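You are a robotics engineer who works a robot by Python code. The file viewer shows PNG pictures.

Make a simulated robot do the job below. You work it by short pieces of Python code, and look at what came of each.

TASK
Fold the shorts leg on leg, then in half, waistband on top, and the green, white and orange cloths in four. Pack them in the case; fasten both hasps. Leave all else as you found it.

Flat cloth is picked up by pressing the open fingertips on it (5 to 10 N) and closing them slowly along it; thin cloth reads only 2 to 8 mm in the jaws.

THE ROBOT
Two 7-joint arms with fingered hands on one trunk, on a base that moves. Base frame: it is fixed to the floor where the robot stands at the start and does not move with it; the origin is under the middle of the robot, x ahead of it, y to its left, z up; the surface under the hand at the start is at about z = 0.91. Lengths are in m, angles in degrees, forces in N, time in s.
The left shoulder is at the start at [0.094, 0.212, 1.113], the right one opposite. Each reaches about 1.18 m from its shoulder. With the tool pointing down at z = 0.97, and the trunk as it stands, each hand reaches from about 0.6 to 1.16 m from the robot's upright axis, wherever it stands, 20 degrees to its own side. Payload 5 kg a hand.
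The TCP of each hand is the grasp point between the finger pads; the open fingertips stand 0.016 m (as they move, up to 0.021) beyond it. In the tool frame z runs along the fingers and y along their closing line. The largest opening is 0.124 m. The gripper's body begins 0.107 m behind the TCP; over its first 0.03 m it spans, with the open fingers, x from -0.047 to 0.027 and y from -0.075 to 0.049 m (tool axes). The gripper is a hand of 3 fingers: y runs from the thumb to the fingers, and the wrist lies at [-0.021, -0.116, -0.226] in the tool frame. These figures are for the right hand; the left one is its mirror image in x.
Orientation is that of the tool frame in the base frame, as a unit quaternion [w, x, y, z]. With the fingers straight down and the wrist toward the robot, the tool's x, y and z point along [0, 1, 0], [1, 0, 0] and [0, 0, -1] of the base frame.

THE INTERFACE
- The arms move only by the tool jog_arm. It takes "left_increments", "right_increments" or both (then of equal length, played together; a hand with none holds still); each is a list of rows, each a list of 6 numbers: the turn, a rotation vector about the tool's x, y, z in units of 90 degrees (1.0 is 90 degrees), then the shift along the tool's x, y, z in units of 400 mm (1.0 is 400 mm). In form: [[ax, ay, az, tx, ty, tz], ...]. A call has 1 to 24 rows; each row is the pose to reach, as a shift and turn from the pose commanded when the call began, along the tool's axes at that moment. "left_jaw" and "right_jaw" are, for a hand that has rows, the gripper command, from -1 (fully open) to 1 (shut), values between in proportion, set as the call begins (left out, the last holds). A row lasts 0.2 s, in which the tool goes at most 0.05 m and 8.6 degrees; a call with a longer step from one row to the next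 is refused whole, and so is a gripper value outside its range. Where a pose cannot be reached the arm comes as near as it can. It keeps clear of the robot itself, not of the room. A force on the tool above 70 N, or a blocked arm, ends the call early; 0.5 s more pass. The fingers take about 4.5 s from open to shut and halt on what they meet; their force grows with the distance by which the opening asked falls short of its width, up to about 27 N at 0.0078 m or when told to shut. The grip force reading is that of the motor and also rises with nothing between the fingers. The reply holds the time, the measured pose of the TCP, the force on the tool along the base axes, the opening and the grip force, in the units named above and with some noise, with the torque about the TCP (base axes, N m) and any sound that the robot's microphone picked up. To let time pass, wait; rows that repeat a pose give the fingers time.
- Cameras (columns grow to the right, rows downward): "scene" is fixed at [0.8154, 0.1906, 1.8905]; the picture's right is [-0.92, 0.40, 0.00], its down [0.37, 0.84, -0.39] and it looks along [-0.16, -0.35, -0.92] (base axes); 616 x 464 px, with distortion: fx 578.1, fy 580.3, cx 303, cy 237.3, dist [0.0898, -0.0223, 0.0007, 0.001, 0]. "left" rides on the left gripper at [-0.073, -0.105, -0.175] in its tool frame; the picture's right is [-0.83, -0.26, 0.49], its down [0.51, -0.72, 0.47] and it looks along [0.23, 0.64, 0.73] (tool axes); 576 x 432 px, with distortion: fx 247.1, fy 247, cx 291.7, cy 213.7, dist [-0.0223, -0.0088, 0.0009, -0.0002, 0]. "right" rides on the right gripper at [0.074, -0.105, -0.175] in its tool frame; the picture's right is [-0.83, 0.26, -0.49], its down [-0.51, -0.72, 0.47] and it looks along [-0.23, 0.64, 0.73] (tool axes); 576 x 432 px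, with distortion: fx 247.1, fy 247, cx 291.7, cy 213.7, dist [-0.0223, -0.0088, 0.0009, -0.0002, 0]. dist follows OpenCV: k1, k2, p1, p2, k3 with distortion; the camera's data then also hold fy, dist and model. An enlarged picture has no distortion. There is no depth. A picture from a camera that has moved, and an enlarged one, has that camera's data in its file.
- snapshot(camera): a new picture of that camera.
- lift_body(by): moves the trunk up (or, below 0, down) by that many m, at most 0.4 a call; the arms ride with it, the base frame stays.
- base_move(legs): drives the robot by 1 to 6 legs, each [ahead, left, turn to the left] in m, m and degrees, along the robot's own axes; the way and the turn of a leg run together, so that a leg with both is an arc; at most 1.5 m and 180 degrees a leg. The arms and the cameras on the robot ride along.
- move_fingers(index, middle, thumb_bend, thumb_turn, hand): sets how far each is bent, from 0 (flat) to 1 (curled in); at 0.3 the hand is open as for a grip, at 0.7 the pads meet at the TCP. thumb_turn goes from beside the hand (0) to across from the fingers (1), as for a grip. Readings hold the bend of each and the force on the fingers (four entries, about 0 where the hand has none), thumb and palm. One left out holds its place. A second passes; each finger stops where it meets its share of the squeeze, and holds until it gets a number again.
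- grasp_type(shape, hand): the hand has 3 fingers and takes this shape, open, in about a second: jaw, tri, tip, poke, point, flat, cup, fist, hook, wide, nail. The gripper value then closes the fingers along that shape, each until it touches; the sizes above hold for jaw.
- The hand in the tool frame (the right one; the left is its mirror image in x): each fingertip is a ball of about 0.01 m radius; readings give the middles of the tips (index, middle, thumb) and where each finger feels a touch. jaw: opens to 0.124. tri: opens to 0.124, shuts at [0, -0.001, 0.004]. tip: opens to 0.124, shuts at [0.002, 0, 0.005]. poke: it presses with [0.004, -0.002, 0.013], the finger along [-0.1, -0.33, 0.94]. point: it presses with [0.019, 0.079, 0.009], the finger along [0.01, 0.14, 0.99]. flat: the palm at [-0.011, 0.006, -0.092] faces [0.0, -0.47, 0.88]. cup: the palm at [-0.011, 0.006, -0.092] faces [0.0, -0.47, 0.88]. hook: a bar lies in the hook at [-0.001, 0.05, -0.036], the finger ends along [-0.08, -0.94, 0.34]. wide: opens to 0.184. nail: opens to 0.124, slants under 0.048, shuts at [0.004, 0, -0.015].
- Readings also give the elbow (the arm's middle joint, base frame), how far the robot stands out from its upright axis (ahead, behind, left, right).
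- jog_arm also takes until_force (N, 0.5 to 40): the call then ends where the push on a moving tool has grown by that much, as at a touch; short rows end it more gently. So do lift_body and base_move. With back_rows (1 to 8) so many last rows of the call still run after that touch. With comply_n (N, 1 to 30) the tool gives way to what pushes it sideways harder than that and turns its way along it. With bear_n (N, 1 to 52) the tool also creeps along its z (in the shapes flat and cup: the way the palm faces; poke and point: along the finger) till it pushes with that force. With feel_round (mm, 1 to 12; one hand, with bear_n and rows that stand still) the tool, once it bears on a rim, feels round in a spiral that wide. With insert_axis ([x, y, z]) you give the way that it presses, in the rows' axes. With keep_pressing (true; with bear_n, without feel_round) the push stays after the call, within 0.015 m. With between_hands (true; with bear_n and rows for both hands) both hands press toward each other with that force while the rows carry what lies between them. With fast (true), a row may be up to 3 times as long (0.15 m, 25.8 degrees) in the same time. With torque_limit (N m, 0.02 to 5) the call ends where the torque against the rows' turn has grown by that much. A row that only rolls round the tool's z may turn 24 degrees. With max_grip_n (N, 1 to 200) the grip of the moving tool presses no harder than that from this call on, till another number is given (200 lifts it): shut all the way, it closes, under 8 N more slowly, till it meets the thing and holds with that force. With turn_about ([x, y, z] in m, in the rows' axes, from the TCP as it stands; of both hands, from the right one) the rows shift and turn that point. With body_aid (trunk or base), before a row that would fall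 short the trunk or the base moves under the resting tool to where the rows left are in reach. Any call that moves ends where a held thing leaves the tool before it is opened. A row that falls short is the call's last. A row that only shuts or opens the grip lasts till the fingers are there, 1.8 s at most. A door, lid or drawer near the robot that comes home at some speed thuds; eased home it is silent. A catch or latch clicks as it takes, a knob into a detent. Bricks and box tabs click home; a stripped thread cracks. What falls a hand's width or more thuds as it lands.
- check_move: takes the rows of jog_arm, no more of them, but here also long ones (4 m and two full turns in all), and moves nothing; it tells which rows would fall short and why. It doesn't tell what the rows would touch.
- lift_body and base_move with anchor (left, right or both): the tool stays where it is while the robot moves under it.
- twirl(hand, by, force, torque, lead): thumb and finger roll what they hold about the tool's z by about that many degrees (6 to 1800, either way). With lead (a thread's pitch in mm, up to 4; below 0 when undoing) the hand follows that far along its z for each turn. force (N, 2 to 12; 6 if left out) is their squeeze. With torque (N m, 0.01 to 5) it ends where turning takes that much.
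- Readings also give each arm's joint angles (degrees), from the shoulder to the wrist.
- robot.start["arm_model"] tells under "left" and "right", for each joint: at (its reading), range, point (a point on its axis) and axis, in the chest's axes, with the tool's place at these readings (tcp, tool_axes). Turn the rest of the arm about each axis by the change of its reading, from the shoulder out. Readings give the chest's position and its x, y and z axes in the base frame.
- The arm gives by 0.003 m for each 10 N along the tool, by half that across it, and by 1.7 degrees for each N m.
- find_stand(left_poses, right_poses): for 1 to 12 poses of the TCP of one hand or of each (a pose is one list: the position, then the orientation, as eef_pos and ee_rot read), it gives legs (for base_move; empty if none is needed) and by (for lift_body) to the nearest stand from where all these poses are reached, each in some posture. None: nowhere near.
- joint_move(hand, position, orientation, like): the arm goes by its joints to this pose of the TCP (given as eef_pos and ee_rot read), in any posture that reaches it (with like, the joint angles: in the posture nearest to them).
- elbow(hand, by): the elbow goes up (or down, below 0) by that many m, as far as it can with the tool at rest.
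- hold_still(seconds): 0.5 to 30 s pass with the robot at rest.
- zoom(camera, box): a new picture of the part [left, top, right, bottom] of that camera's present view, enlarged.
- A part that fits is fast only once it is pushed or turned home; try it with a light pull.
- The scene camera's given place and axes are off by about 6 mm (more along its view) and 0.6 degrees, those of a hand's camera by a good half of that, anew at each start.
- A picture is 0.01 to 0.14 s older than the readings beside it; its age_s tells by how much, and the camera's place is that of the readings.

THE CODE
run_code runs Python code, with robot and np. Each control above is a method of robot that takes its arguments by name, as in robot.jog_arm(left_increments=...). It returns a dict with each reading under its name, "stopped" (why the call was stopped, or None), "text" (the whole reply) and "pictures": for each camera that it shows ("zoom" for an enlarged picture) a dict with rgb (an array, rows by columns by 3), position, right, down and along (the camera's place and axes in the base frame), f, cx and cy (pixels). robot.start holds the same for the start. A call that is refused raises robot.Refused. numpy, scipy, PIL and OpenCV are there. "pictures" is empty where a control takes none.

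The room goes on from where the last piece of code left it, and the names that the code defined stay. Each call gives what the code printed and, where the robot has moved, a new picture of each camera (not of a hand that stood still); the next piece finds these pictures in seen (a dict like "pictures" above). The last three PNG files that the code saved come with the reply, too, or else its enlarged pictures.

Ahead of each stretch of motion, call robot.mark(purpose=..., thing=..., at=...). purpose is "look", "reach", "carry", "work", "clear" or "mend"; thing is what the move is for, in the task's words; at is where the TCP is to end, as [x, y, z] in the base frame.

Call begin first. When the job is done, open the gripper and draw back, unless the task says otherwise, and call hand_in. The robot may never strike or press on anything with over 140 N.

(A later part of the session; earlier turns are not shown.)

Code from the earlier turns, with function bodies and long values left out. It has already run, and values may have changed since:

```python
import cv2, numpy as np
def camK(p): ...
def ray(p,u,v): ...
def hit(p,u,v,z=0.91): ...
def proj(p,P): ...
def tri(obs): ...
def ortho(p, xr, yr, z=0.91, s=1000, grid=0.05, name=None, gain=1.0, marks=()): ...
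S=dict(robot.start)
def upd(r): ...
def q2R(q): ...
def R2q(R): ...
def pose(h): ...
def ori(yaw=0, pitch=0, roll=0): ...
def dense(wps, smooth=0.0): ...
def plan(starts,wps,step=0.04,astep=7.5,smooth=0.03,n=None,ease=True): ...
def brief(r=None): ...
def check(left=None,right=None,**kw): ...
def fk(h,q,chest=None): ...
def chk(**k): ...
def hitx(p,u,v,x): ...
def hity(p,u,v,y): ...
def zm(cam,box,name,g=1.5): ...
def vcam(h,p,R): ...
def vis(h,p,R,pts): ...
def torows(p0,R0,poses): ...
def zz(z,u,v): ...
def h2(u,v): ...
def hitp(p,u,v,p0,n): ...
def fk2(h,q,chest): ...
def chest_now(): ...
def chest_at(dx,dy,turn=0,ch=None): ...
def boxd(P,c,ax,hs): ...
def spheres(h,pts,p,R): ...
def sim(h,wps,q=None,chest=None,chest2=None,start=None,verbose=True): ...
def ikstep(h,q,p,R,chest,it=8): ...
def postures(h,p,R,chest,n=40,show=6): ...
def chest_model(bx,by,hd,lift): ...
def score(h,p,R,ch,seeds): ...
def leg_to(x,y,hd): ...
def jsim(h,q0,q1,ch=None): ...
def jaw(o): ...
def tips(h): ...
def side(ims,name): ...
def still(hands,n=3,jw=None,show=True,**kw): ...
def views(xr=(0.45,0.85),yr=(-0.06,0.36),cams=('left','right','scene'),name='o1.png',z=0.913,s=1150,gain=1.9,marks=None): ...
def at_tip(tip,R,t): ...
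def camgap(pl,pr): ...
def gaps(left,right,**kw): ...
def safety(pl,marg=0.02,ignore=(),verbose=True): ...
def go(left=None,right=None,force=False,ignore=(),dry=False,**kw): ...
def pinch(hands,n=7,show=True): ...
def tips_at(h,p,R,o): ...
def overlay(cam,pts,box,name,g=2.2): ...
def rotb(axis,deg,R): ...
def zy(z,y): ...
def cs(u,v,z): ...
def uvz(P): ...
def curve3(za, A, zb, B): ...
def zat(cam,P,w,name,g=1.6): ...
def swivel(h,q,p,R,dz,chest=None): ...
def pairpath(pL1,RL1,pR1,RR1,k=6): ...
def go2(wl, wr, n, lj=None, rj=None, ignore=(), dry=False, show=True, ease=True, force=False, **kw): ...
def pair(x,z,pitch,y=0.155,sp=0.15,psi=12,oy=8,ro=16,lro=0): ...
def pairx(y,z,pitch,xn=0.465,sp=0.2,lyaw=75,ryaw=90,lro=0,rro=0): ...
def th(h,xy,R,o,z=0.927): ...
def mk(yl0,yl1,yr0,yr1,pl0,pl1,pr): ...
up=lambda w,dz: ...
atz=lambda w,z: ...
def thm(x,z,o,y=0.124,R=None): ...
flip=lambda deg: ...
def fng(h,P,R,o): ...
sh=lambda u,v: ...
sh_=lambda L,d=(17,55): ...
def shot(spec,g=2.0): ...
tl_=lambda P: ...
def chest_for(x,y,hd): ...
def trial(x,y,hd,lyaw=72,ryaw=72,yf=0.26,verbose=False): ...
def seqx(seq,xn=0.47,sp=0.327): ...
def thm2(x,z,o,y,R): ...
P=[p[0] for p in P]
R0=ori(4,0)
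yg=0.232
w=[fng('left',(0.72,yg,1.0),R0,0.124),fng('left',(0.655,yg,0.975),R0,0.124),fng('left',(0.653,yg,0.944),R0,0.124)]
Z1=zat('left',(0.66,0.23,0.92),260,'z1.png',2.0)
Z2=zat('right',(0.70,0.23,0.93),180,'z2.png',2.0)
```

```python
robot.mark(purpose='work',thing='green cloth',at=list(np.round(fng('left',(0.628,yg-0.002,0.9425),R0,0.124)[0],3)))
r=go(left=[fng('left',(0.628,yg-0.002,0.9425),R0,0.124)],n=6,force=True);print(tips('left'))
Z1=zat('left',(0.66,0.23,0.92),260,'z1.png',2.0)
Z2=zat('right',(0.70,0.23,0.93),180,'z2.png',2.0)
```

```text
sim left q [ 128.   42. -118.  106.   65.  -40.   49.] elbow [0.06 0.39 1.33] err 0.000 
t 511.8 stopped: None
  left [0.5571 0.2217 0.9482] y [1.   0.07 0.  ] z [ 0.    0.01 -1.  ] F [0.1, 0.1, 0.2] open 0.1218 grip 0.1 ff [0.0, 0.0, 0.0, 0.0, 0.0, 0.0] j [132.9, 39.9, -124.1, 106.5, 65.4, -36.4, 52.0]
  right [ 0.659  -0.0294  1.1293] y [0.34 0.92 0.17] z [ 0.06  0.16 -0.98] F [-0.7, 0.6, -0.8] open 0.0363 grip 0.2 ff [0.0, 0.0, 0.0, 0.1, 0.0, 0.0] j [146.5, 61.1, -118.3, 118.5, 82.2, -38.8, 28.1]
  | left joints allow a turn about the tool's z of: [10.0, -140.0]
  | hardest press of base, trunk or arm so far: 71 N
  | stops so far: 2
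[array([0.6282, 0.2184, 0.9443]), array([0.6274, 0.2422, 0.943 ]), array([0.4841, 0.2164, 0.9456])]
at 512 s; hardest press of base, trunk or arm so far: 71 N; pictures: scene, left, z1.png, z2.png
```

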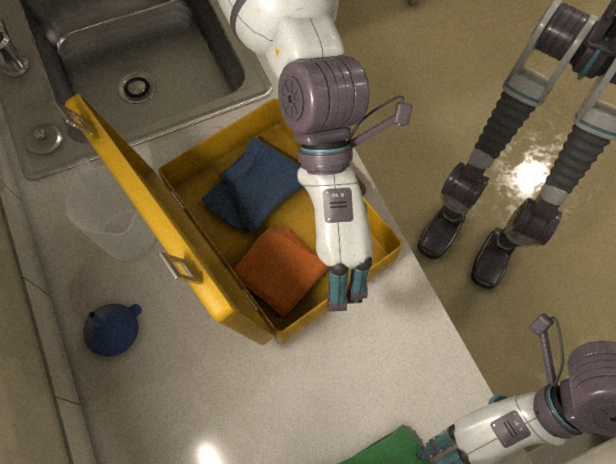

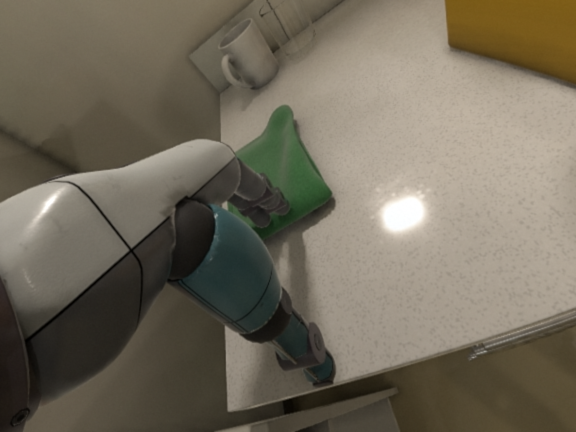

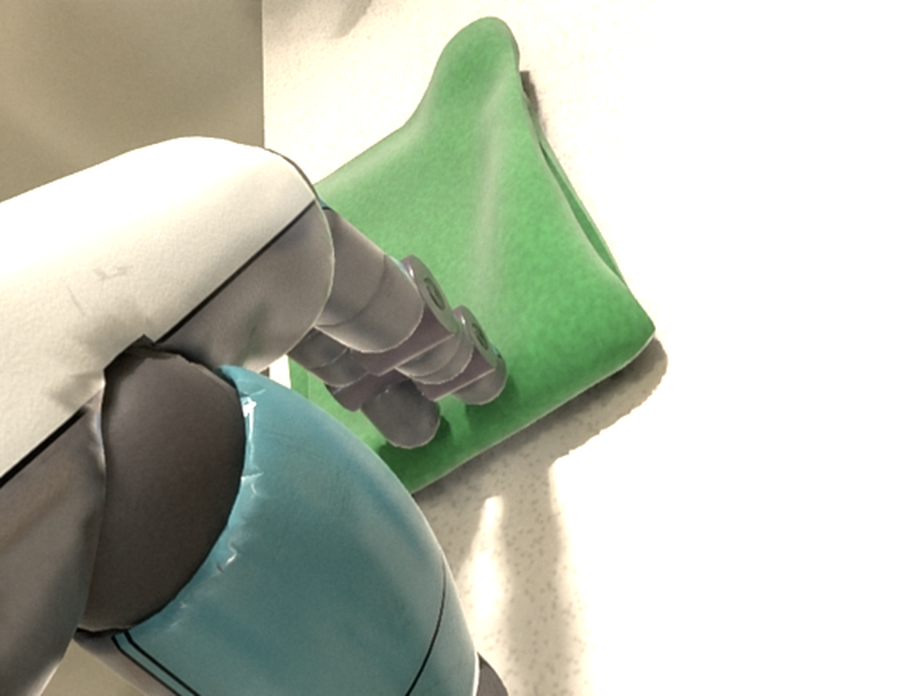

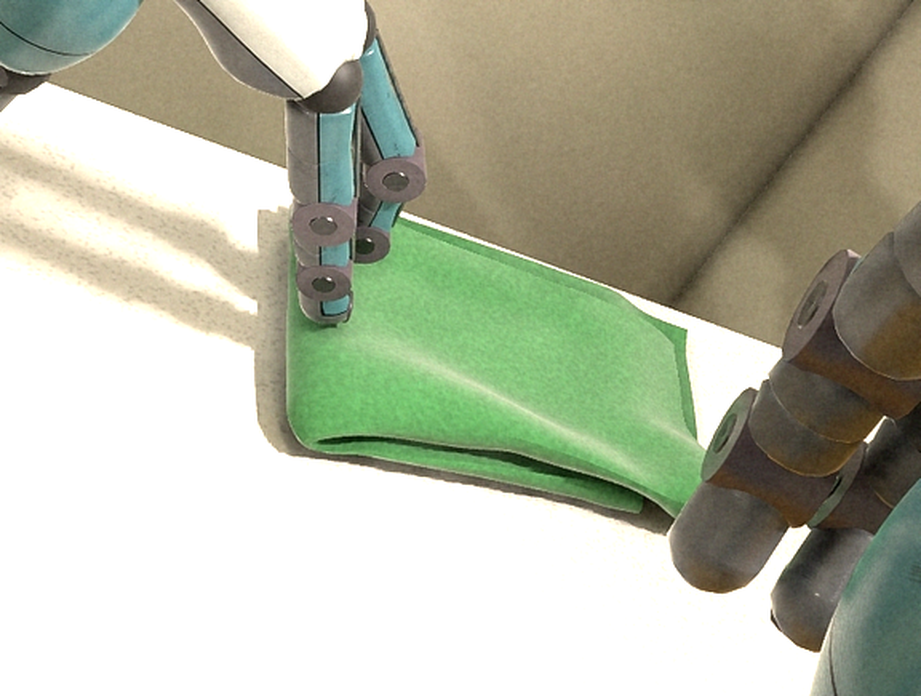

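```python
robot.mark(purpose='carry',thing='green cloth',at=list(np.round(fng('left',(0.484,0.215,0.9345),ori(4,47),0.124)[0],3)))
r=go(left=[fng('left',(0.632,yg,0.96),R0,0.124),fng('left',(0.656,yg,0.96),R0,0.124),fng('left',(0.657,yg,0.946),R0,0.124)],n=6,force=True,show=False)
r=go(left=[fng('left',(0.657,yg,0.928),R0,0.124)],n=8,ease=False,force=True,until_force=2.0);print(tips('left'))
Z2=zat('right',(0.70,0.23,0.93),180,'z2.png',2.0)
```

```text
sim left q [ 128.   39. -117.  102.   68.  -40.   47.] elbow [0.08 0.38 1.33] err 0.000 
 sim left q [ 125.   39. -116.  102.   66.  -40.   47.] elbow [0.08 0.39 1.31] err 0.000 
t 515.8 stopped: stopped in row 8 (left hand): the force on the tool changed by as much as was asked; the commanded pose now lies on the row's line, as far along as the tool got
  left [0.5852 0.2231 0.9352] y [1.   0.07 0.  ] z [ 0. -0. -1.] F [-0.5, 0.0, 2.5] open 0.1179 grip 0.0 ff [0.0, 0.0, 0.0, 0.1, 0.0, 0.0] j [130.6, 36.9, -123.6, 101.8, 66.8, -34.7, 50.8]
  right [ 0.659  -0.0295  1.1292] y [0.34 0.92 0.17] z [ 0.06  0.16 -0.98] F [-0.4, 0.6, -1.0] open 0.0363 grip 0.1 ff [0.1, 0.1, 0.0, 0.0, 0.0, 0.0] j [146.5, 61.0, -118.7, 118.5, 82.1, -38.6, 28.2]
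  | left joints allow a turn about the tool's z of: [10.0, -160.0]
  | hardest press of base, trunk or arm so far: 71 N
  | stops so far: 2
  | stopped in row 8 (left hand): the force on the tool changed by as much as was asked; the commanded pose now lies on the row's line, as far along as the tool got
[array([0.656 , 0.2202, 0.932 ]), array([0.656 , 0.2442, 0.93  ]), array([0.5122, 0.2176, 0.9325])]
at 516 s; hardest press of base, trunk or arm so far: 71 N; pictures: scene, left, z2.png
```

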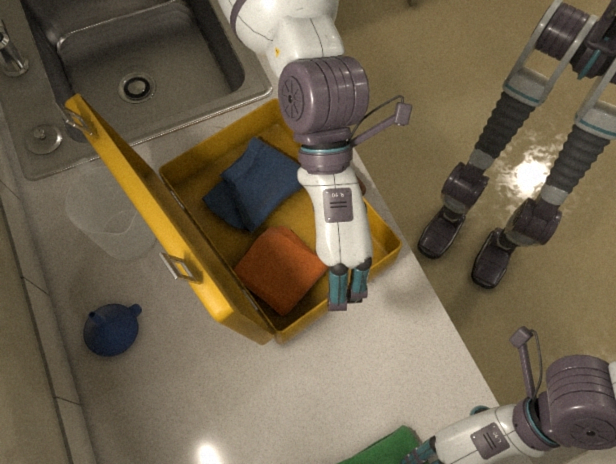

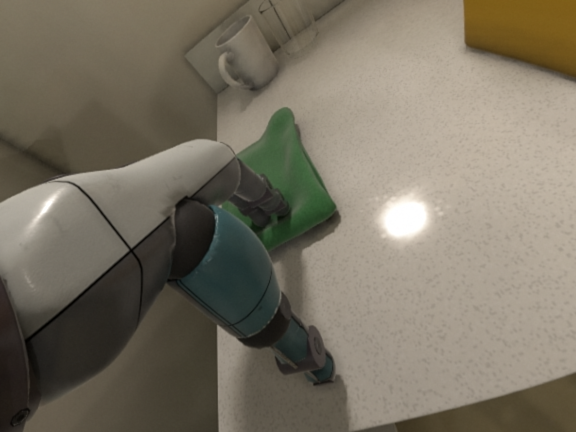

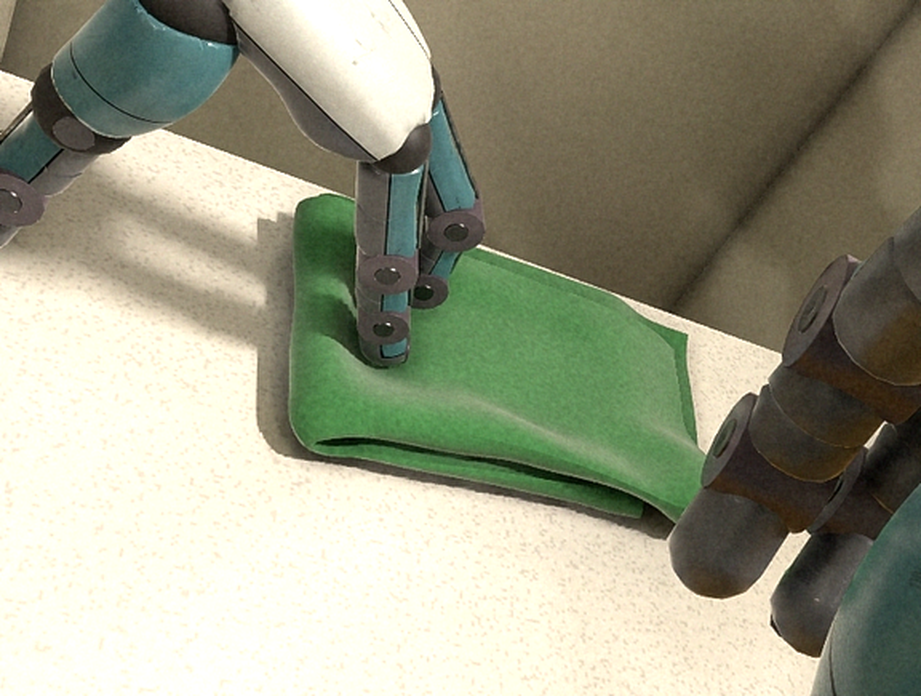

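```python
r=go(left=[fng('left',(0.654,yg,0.9345),R0,0.124),fng('left',(0.628,yg-0.002,0.9345),R0,0.124)],n=6,force=True);print(tips('left'))
Z2=zat('right',(0.70,0.23,0.93),180,'z2.png',2.0)
```

```text
sim left q [ 127.   42. -118.  106.   64.  -40.   49.] elbow [0.06 0.39 1.32] err 0.000 
t 517.5 stopped: None
  left [0.5564 0.2221 0.94  ] y [ 1.    0.07 -0.  ] z [-0.  0. -1.] F [0.2, 0.2, 0.3] open 0.1191 grip 0.0 ff [0.1, 0.1, 0.0, 0.1, 0.1, 0.1] j [131.5, 40.1, -123.5, 106.1, 64.8, -36.4, 51.9]
  right [ 0.6591 -0.0294  1.1293] y [0.34 0.92 0.17] z [ 0.06  0.16 -0.98] F [-0.5, 0.7, -1.2] open 0.0363 grip 0.1 ff [0.1, 0.1, 0.1, 0.0, 0.0, 0.0] j [146.5, 61.0, -118.7, 118.5, 82.1, -38.6, 28.2]
  | left joints allow a turn about the tool's z of: [10.0, -140.0]
  | hardest press of base, trunk or arm so far: 71 N
  | stops so far: 2
[array([0.6282, 0.2177, 0.9364]), array([0.6272, 0.2431, 0.9345]), array([0.4834, 0.2168, 0.9377])]
at 517 s; hardest press of base, trunk or arm so far: 71 N; pictures: scene, left, z2.png
```

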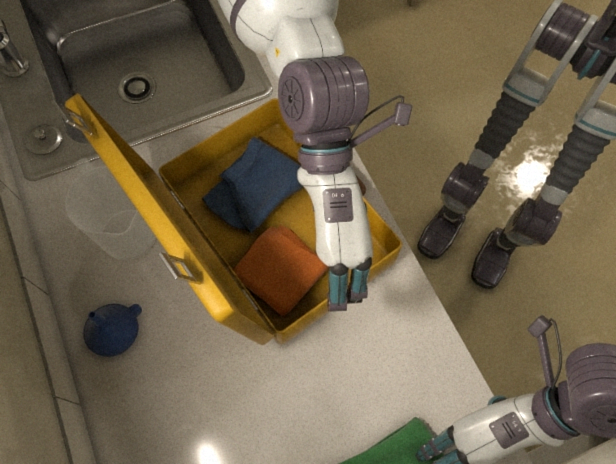

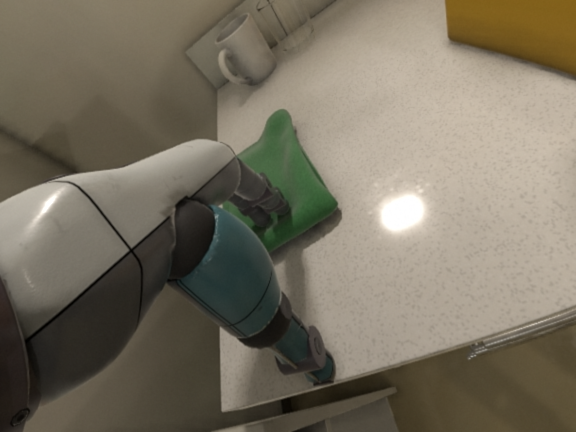

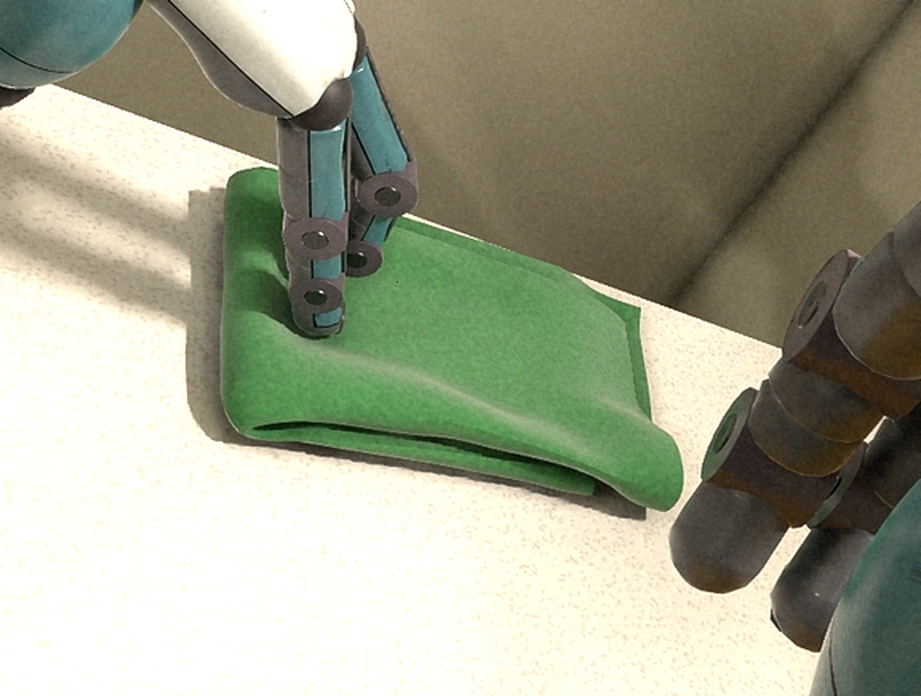

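```python
Z1=zat('left',(0.70,0.19,0.92),150,'z1.png',2.0)
Z2=zat('right',(0.69,0.20,0.93),150,'z2.png',2.0)
Pn=views((0.5,0.9),(0.08,0.38),z=0.92)
```

```text
at 517 s; hardest press of base, trunk or arm so far: 71 N; pictures: z1.png, z2.png, o1.png
```

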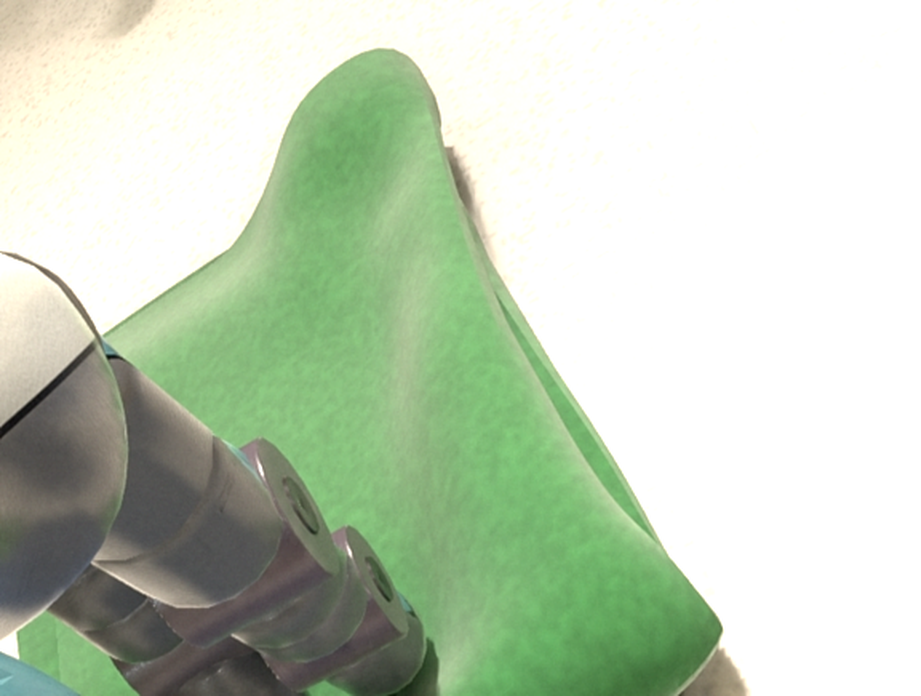

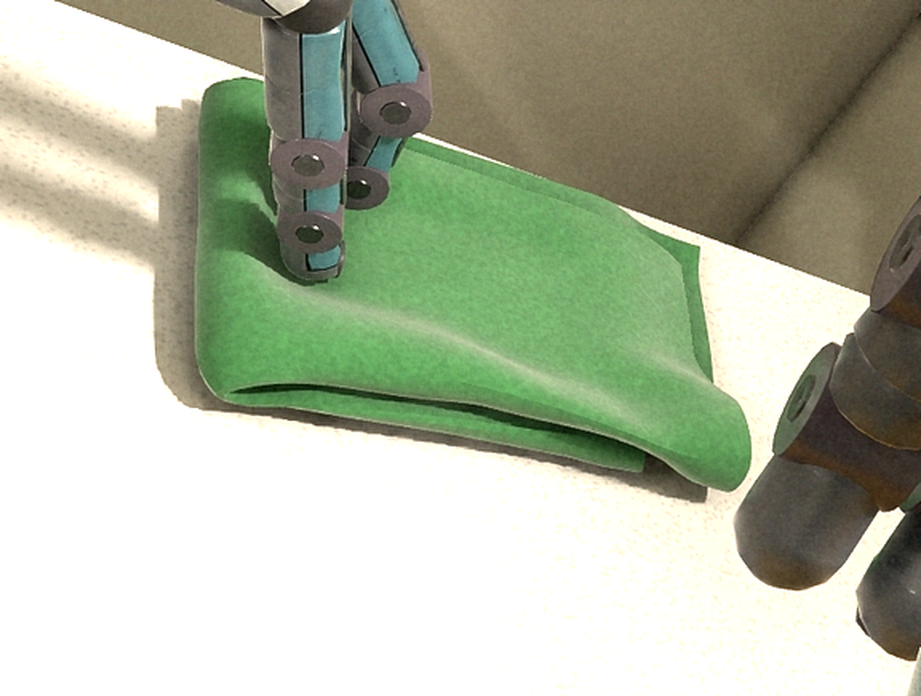

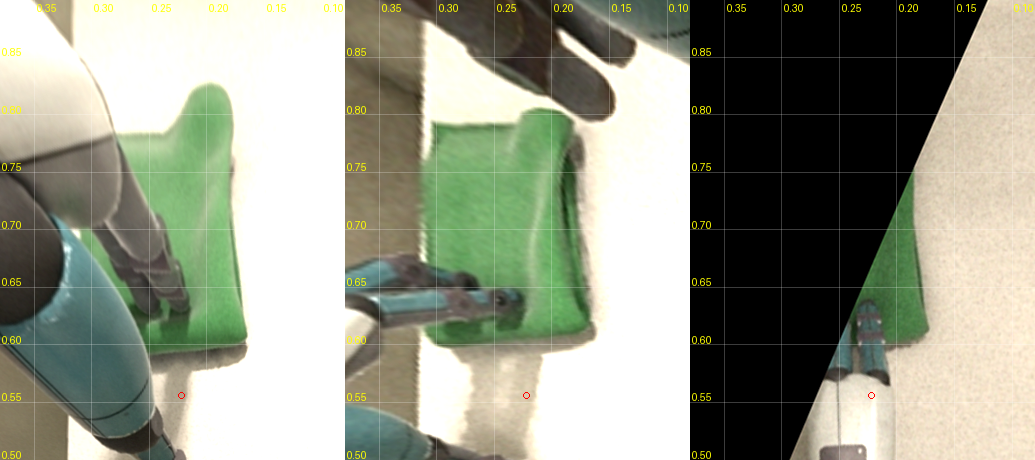

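```python
for n_,(u,v,z) in dict(lowend=(643,466,0.917),upend=(738,488,0.925),upend2=(738,488,0.917),upopen=(700,247,0.917),bump=(612,205,0.925),lowmid=(500,441,0.917),kink=(228,400,0.92)).items():
    print(n_,np.round(hit(*zz(Z2,u,v),z),3))
print(tri([zz(Z1,440,120),zz(Z2,738,488)]),tri([zz(Z1,400,50),zz(Z2,742,415)]))
```

```text
lowend [0.762 0.185 0.917]
upend [0.795 0.179 0.925]
upend2 [0.801 0.186 0.917]
upopen [0.798 0.307 0.917]
bump [0.753 0.304 0.925]
lowmid [0.708 0.179 0.917]
kink [0.62  0.166 0.92 ]
(array([0.7984, 0.1824, 0.9133]), [0.005619768207317132, 0.005619768207316984]) (array([0.7761, 0.1799, 0.9494]), [0.008256022997512708, 0.008256022997512857])
at 517 s; hardest press of base, trunk or arm so far: 71 N; pictures: none, as the robot has not moved
```

```python
Rp=ori(58,30)
w=[th('right',(0.715,0.09),Rp,0.06,1.03),th('right',(0.733,0.155),Rp,0.06,0.96),th('right',(0.735,0.16),Rp,0.06,0.928)]
robot.mark(purpose='mend',thing='green cloth',at=list(np.round(th('right',(0.738,0.189),Rp,0.06,0.926)[0],3)))
print(go(right=w,dry=True))
r=go(right=w,rj=jaw(0.06),smooth=0.015,show=False)
r=go(right=[th('right',(0.738,0.189),Rp,0.06,0.928)],n=6);print(tips('right'))
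Z1=zat('left',(0.70,0.19,0.92),150,'z1.png',2.0)
Z2=zat('right',(0.72,0.19,0.92),260,'z2.png',2.0)
```

```text
sim right q [106.  40. -97.  95.  14. -32.  77.] elbow [ 0.63 -0.43  1.19] err 0.000 
True
 sim right q [106.  40. -97.  95.  14. -32.  77.] elbow [ 0.63 -0.43  1.19] err 0.000 
 sim right q [106.  37. -98.  92.  15. -32.  78.] elbow [ 0.63 -0.4   1.19] err 0.000 
t 521.4 stopped: None
  left [0.5564 0.2219 0.9397] y [ 1.    0.07 -0.  ] z [-0.  0. -1.] F [-0.3, 0.3, 0.6] open 0.1188 grip 0.0 ff [0.0, 0.0, 0.0, 0.0, 0.0, 0.1] j [131.8, 39.8, -124.1, 106.1, 64.8, -36.0, 52.2]
  right [0.7558 0.2179 0.9513] y [0.46 0.73 0.5 ] z [ 0.27  0.42 -0.87] F [0.1, 0.5, -0.5] open 0.0576 grip 0.1 ff [0.0, 0.0, 0.0, 0.1, 0.0, 0.1] j [107.6, 36.6, -100.0, 91.6, 13.6, -32.0, 80.4]
  | right joints allow a turn about the tool's z of: [160.0, -330.0]
  | hardest press of base, trunk or arm so far: 71 N
  | stops so far: 2
[array([0.7676, 0.2544, 0.967 ]), array([0.7897, 0.2407, 0.9663]), array([0.737 , 0.1901, 0.9271])]
at 521 s; hardest press of base, trunk or arm so far: 71 N; pictures: scene, right, z1.png, z2.png
```

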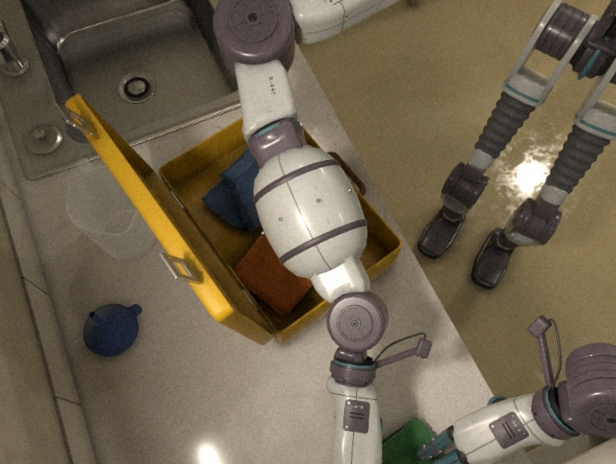

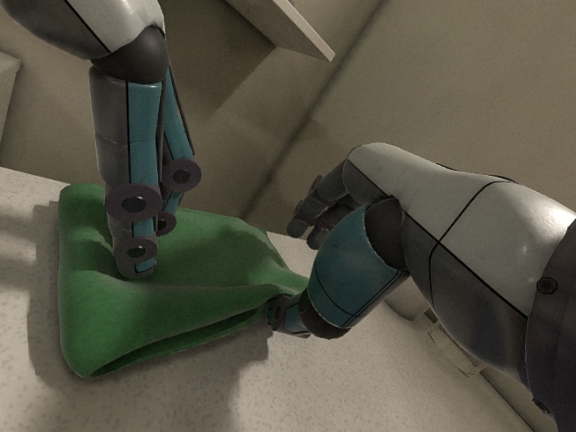

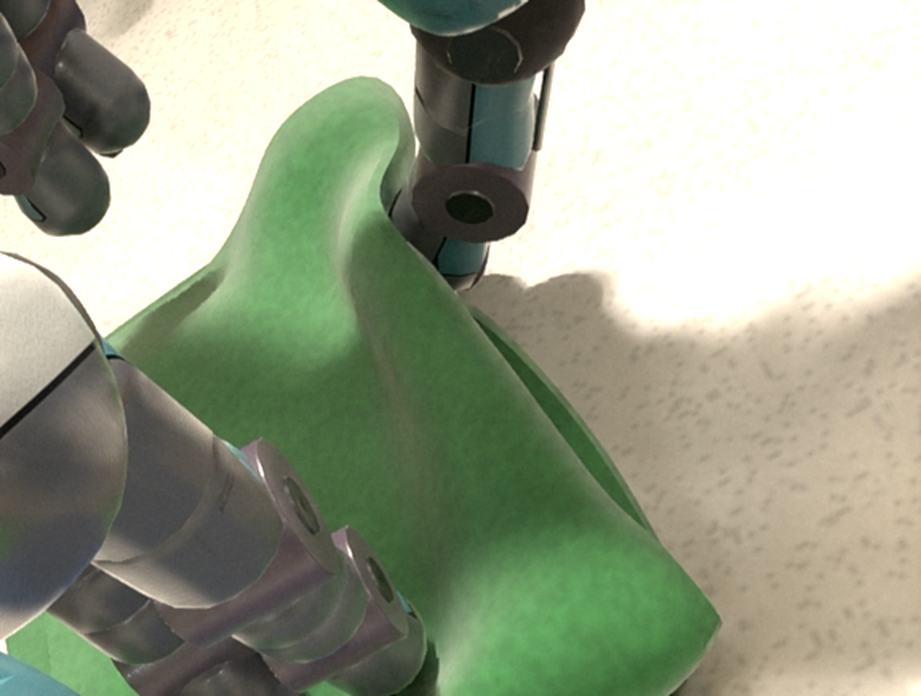

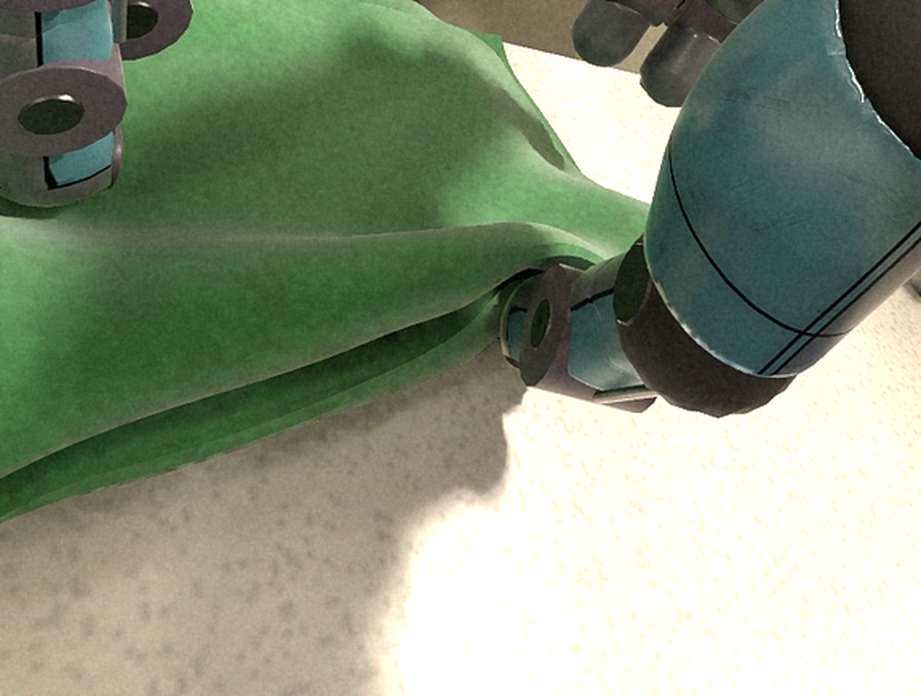

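```python
r=go(right=[th('right',(0.738,0.187),Rp,0.06,0.936),th('right',(0.739,0.201),Rp,0.06,0.937)],n=5,smooth=0.003,show=False)
r=go(right=[th('right',(0.739,0.203),Rp,0.06,0.918)],n=8,ease=False,until_force=2.5);print(tips('right'))
Z1=zat('left',(0.70,0.19,0.92),150,'z1.png',2.0)
Z2=zat('right',(0.72,0.19,0.92),260,'z2.png',2.0)
```

```text
sim right q [108.  36. -99.  90.  16. -32.  78.] elbow [ 0.63 -0.39  1.2 ] err 0.000 
 sim right q [105.  35. -97.  89.  14. -32.  77.] elbow [ 0.62 -0.39  1.18] err 0.000 
t 524.9 stopped: stopped in row 8 (right hand): the force on the tool changed by as much as was asked; the commanded pose now lies on the row's line, as far along as the tool got
  left [0.5563 0.2218 0.9396] y [ 1.    0.07 -0.  ] z [-0.  0. -1.] F [-0.1, 0.2, 0.6] open 0.1182 grip 0.1 ff [0.0, 0.0, 0.0, 0.1, 0.1, 0.0] j [131.7, 39.8, -124.1, 106.1, 64.7, -36.0, 52.2]
  right [0.7559 0.2296 0.9461] y [0.45 0.74 0.5 ] z [ 0.26  0.43 -0.86] F [-0.3, 1.1, 0.2] open 0.0582 grip 0.0 ff [0.0, 0.0, 0.1, 0.0, 0.1, 0.1] j [107.3, 35.2, -100.1, 89.7, 13.6, -31.2, 80.2]
  | right joints allow a turn about the tool's z of: [160.0, -330.0]
  | hardest press of base, trunk or arm so far: 71 N
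  | stops so far: 2
  | stopped in row 8 (right hand): the force on the tool changed by as much as was asked; the commanded pose now lies on the row's line, as far along as the tool got
[array([0.7673, 0.2662, 0.9618]), array([0.7896, 0.2527, 0.9612]), array([0.7375, 0.2017, 0.9218])]
at 525 s; hardest press of base, trunk or arm so far: 71 N; pictures: scene, right, z1.png, z2.png
```

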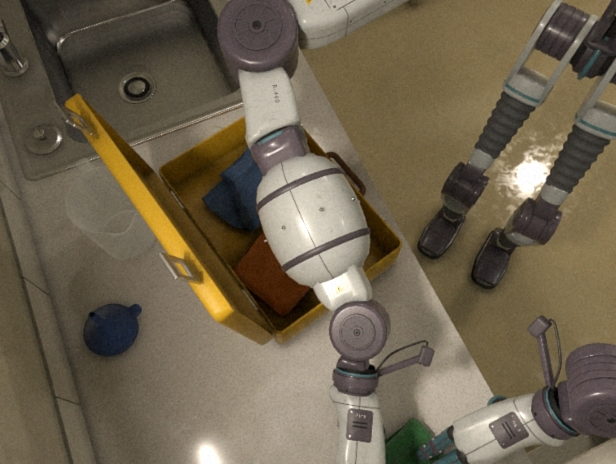

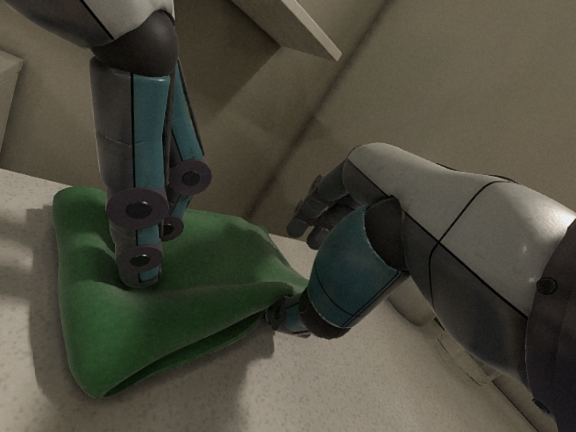

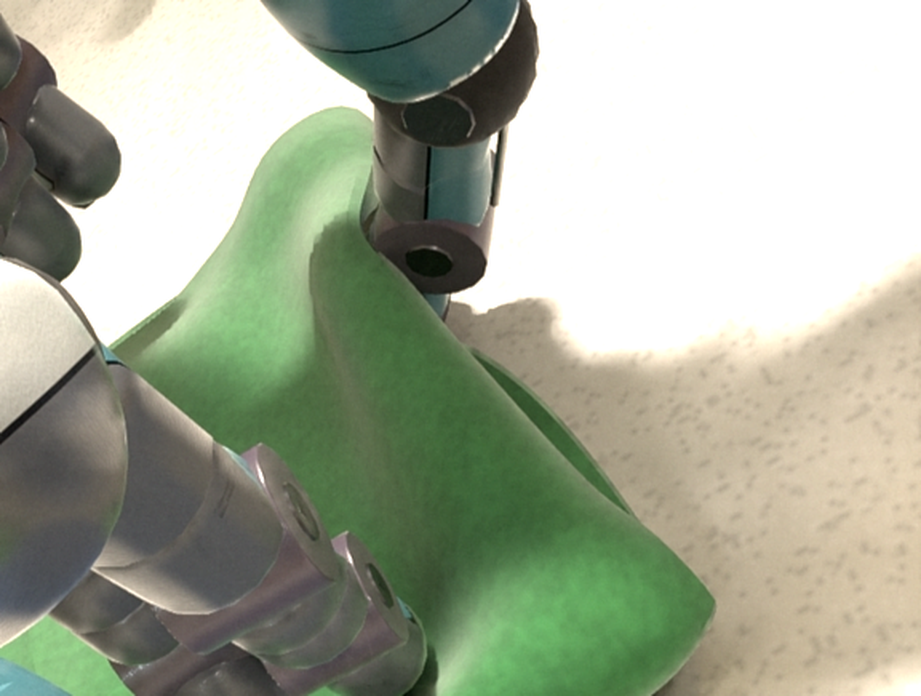

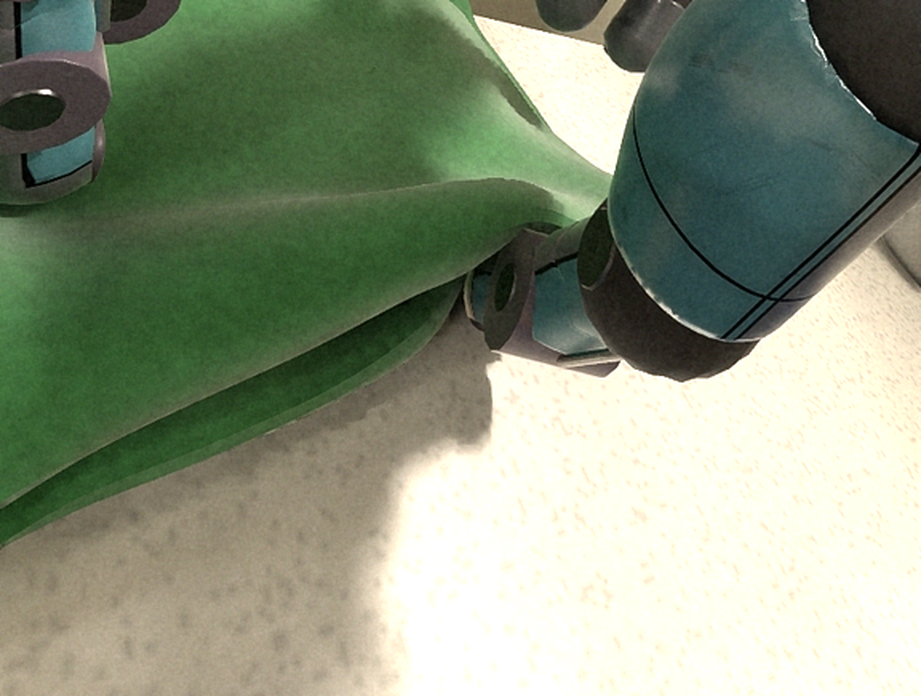

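```python
r=go(right=[th('right',(0.738,0.204),Rp,0.06,0.95)],n=5);print(tips('right'))
Z1=zat('left',(0.70,0.19,0.92),150,'z1.png',2.0)
Z2=zat('right',(0.72,0.19,0.92),260,'z2.png',2.0)
```

```text
sim right q [109.  35. -99.  91.  18. -32.  77.] elbow [ 0.63 -0.39  1.21] err 0.000 
t 526.3 stopped: None
  left [0.5564 0.2219 0.9396] y [ 1.    0.07 -0.  ] z [-0.  0. -1.] F [-0.1, 0.1, 0.5] open 0.1182 grip 0.1 ff [0.1, 0.1, 0.0, 0.0, 0.0, 0.0] j [131.7, 39.8, -124.1, 106.1, 64.8, -36.0, 52.2]
  right [0.7556 0.2324 0.9727] y [0.46 0.73 0.5 ] z [ 0.27  0.43 -0.86] F [-0.2, 1.0, -0.4] open 0.0603 grip 0.1 ff [0.0, 0.0, 0.0, 0.1, 0.0, 0.0] j [109.4, 35.3, -100.1, 90.8, 16.8, -32.6, 78.7]
  | right joints allow a turn about the tool's z of: [160.0, -330.0]
  | hardest press of base, trunk or arm so far: 71 N
  | stops so far: 2
[array([0.7674, 0.2688, 0.9885]), array([0.7895, 0.2551, 0.9878]), array([0.7369, 0.2047, 0.9484])]
at 526 s; hardest press of base, trunk or arm so far: 71 N; pictures: scene, right, z1.png, z2.png
```

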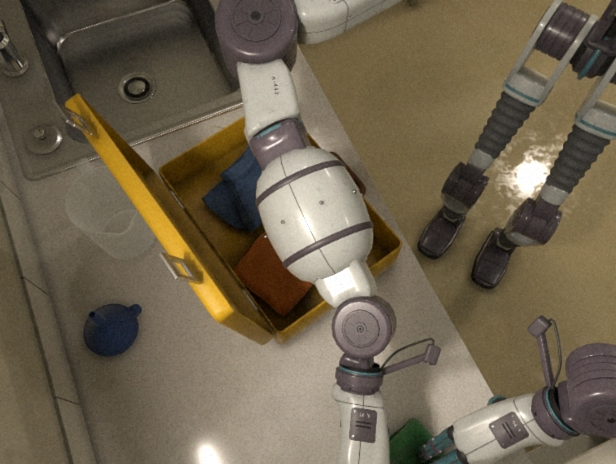

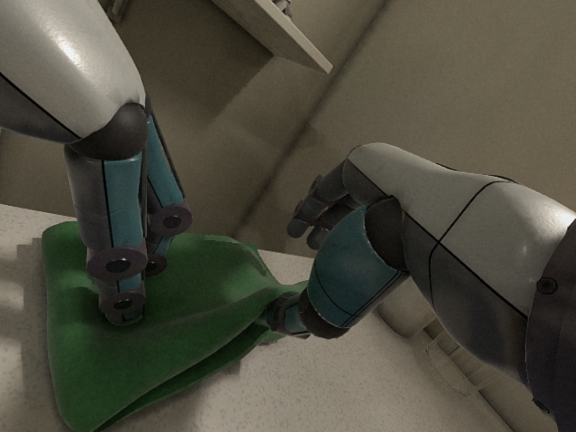

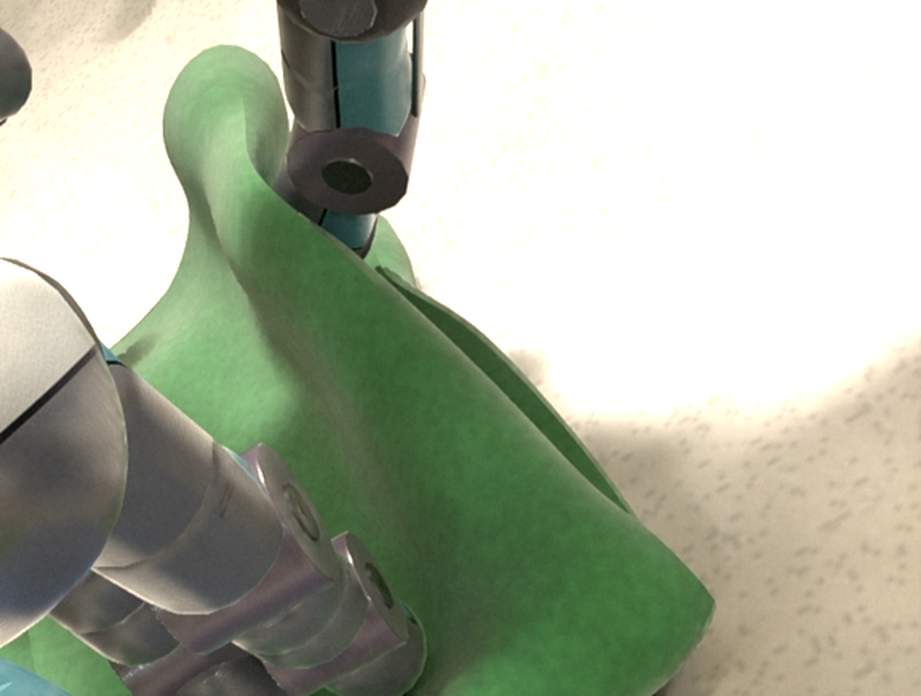

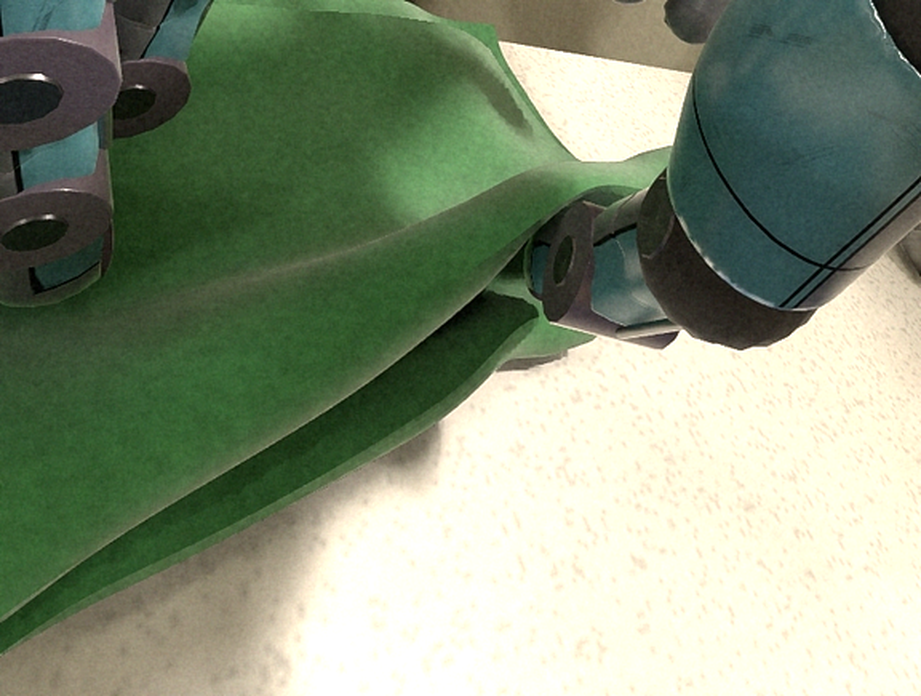

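```python
for u,v in [(415,280),(383,217),(470,325)]:print('L',np.round(hit(*zz(Z1,u,v),0.918),3))
for u,v in [(500,366),(590,341),(440,420)]:print('R',np.round(hit(*zz(Z2,u,v),0.916),3))
r=go(right=[th('right',(0.739,0.212),Rp,0.06,0.943),th('right',(0.739,0.212),Rp,0.06,0.918)],n=10,ease=False,smooth=0.003,until_force=3.5);print(tips('right'))
Z1=zat('left',(0.70,0.19,0.92),150,'z1.png',2.0)
Z2=zat('right',(0.72,0.19,0.92),260,'z2.png',2.0)
```

```text
L [0.734 0.195 0.918]
L [0.762 0.198 0.918]
L [0.711 0.187 0.918]
R [0.734 0.198 0.916]
R [0.765 0.2   0.916]
R [0.714 0.189 0.916]
 sim right q [104.  34. -96.  88.  15. -32.  76.] elbow [ 0.62 -0.38  1.18] err 0.000 
t 528.6 stopped: stopped in row 9 (right hand): the force on the tool changed by as much as was asked; the commanded pose now lies on the row's line, as far along as the tool got
  left [0.5561 0.2219 0.9391] y [ 1.    0.07 -0.  ] z [-0.  0. -1.] F [-0.1, 0.2, 0.8] open 0.1182 grip 0.1 ff [0.1, 0.0, 0.1, 0.0, 0.1, 0.0] j [131.6, 39.8, -124.1, 106.1, 64.6, -36.0, 52.4]
  right [0.7561 0.2398 0.9512] y [0.46 0.74 0.5 ] z [ 0.26  0.42 -0.87] F [-0.4, 1.5, 1.0] open 0.06 grip 0.1 ff [0.0, 0.1, 0.1, 0.1, 0.0, 0.0] j [108.2, 33.9, -100.8, 88.6, 14.8, -31.4, 80.1]
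  | right joints allow a turn about the tool's z of: [170.0, -330.0]
  | hardest press of base, trunk or arm so far: 71 N
  | stops so far: 2
  | stopped in row 9 (right hand): the force on the tool changed by as much as was asked; the commanded pose now lies on the row's line, as far along as the tool got
[array([0.7677, 0.2764, 0.9667]), array([0.7899, 0.2628, 0.9661]), array([0.7383, 0.2109, 0.9283])]
at 529 s; hardest press of base, trunk or arm so far: 71 N; pictures: scene, right, z1.png, z2.png
```

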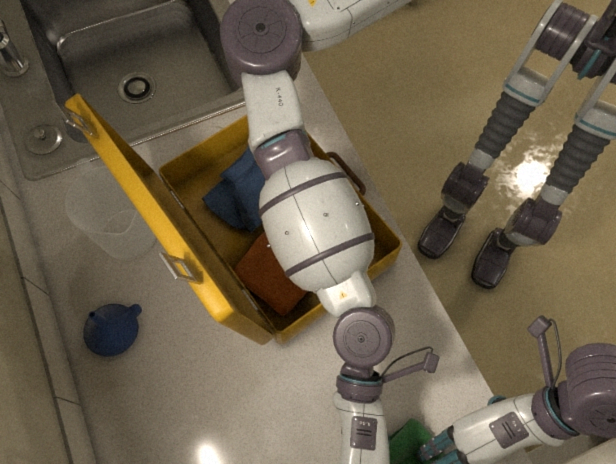

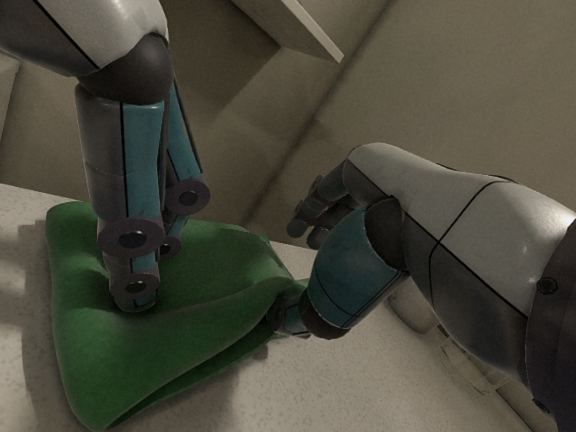

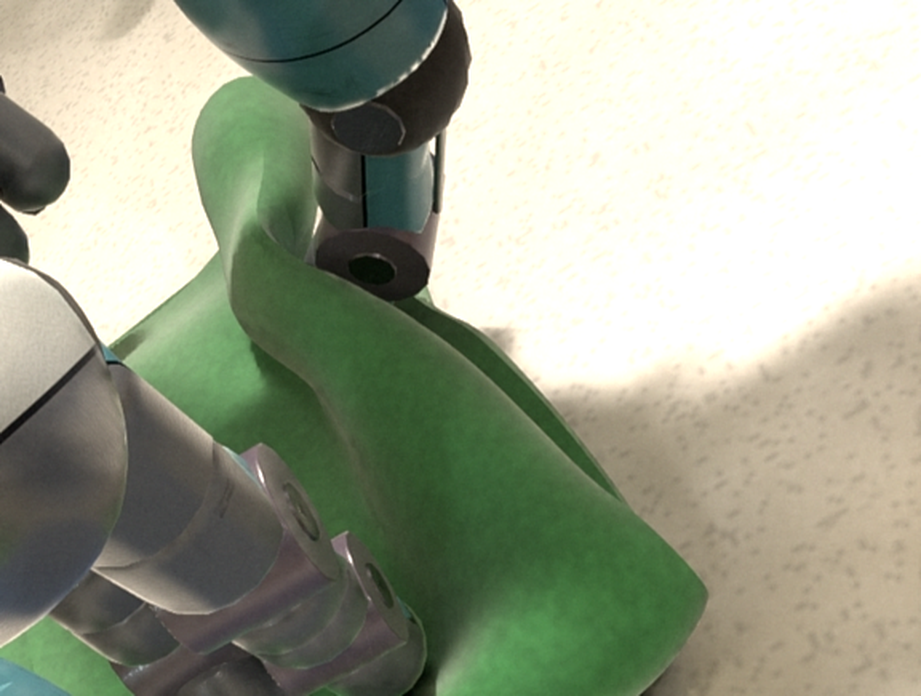

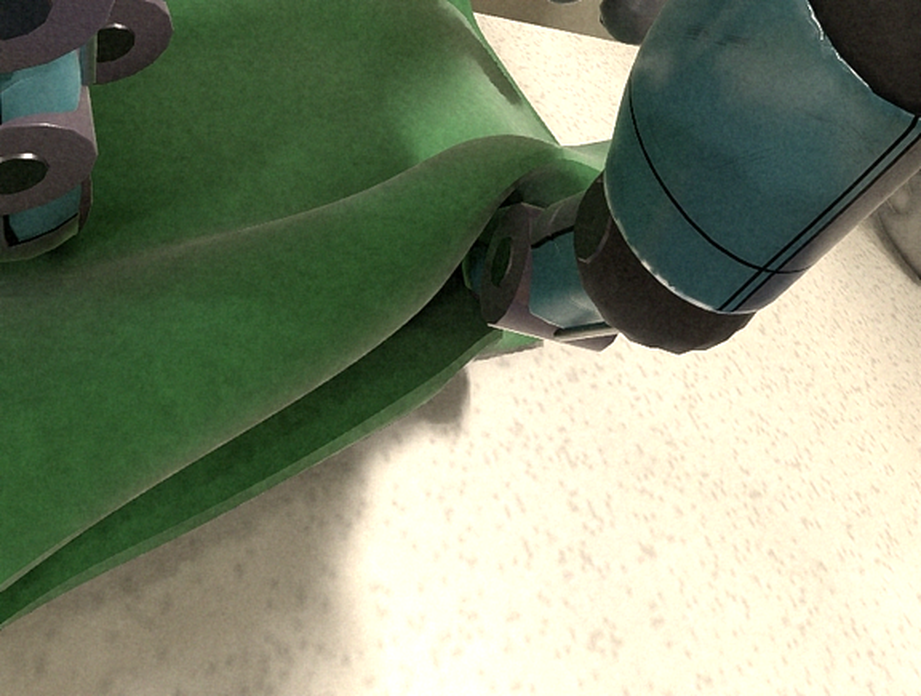

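```python
p,R=pose('right')
r=go(right=[(p+[0,0,-0.0025],Rp)],n=2,show=False);print(S['right_ft_force'],tips('right')[2])
robot.mark(purpose='mend',thing='green cloth',at=list(np.round(fng('left',(0.593,0.228,0.934),R0,0.124)[0],3)))
r=go(left=[fng('left',(0.593,0.227,0.9338),R0,0.124)],n=8,force=True);print(tips('left'))
Z1=zat('left',(0.68,0.2,0.92),200,'z1.png',2.0)
Z2=zm('right',[0,160,360,430],'z2.png',2.0)
```

```text
sim right q [ 107.   34. -100.   89.   14.  -31.   80.] elbow [ 0.63 -0.38  1.2 ] err 0.000 
[-0.6, 0.7, 3.5] [0.7387 0.2123 0.9273]
 sim left q [ 126.   46. -116.  111.   61.  -42.   50.] elbow [0.02 0.4  1.31] err 0.000 
t 531.4 stopped: None
  left [0.5217 0.2186 0.9393] y [1.   0.07 0.  ] z [-0.  0. -1.] F [0.4, 0.4, 0.6] open 0.1188 grip 0.0 ff [0.0, 0.1, 0.0, 0.0, 0.0, 0.0] j [131.9, 43.8, -123.9, 111.2, 61.2, -37.6, 54.2]
  right [0.7564 0.2399 0.9505] y [0.46 0.74 0.5 ] z [ 0.26  0.42 -0.87] F [-0.8, 1.6, 3.5] open 0.0606 grip 0.0 ff [0.0, 0.1, 0.1, 0.0, 0.0, 0.0] j [108.2, 33.8, -100.8, 88.4, 15.0, -31.3, 80.0]
  | left joints allow a turn about the tool's z of: [10.0, -140.0]
  | hardest press of base, trunk or arm so far: 71 N
  | stops so far: 2
[array([0.5935, 0.2144, 0.9358]), array([0.5913, 0.24  , 0.9339]), array([0.4487, 0.2131, 0.9369])]
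at 531 s; hardest press of base, trunk or arm so far: 71 N; pictures: scene, left, z1.png, z2.png
```

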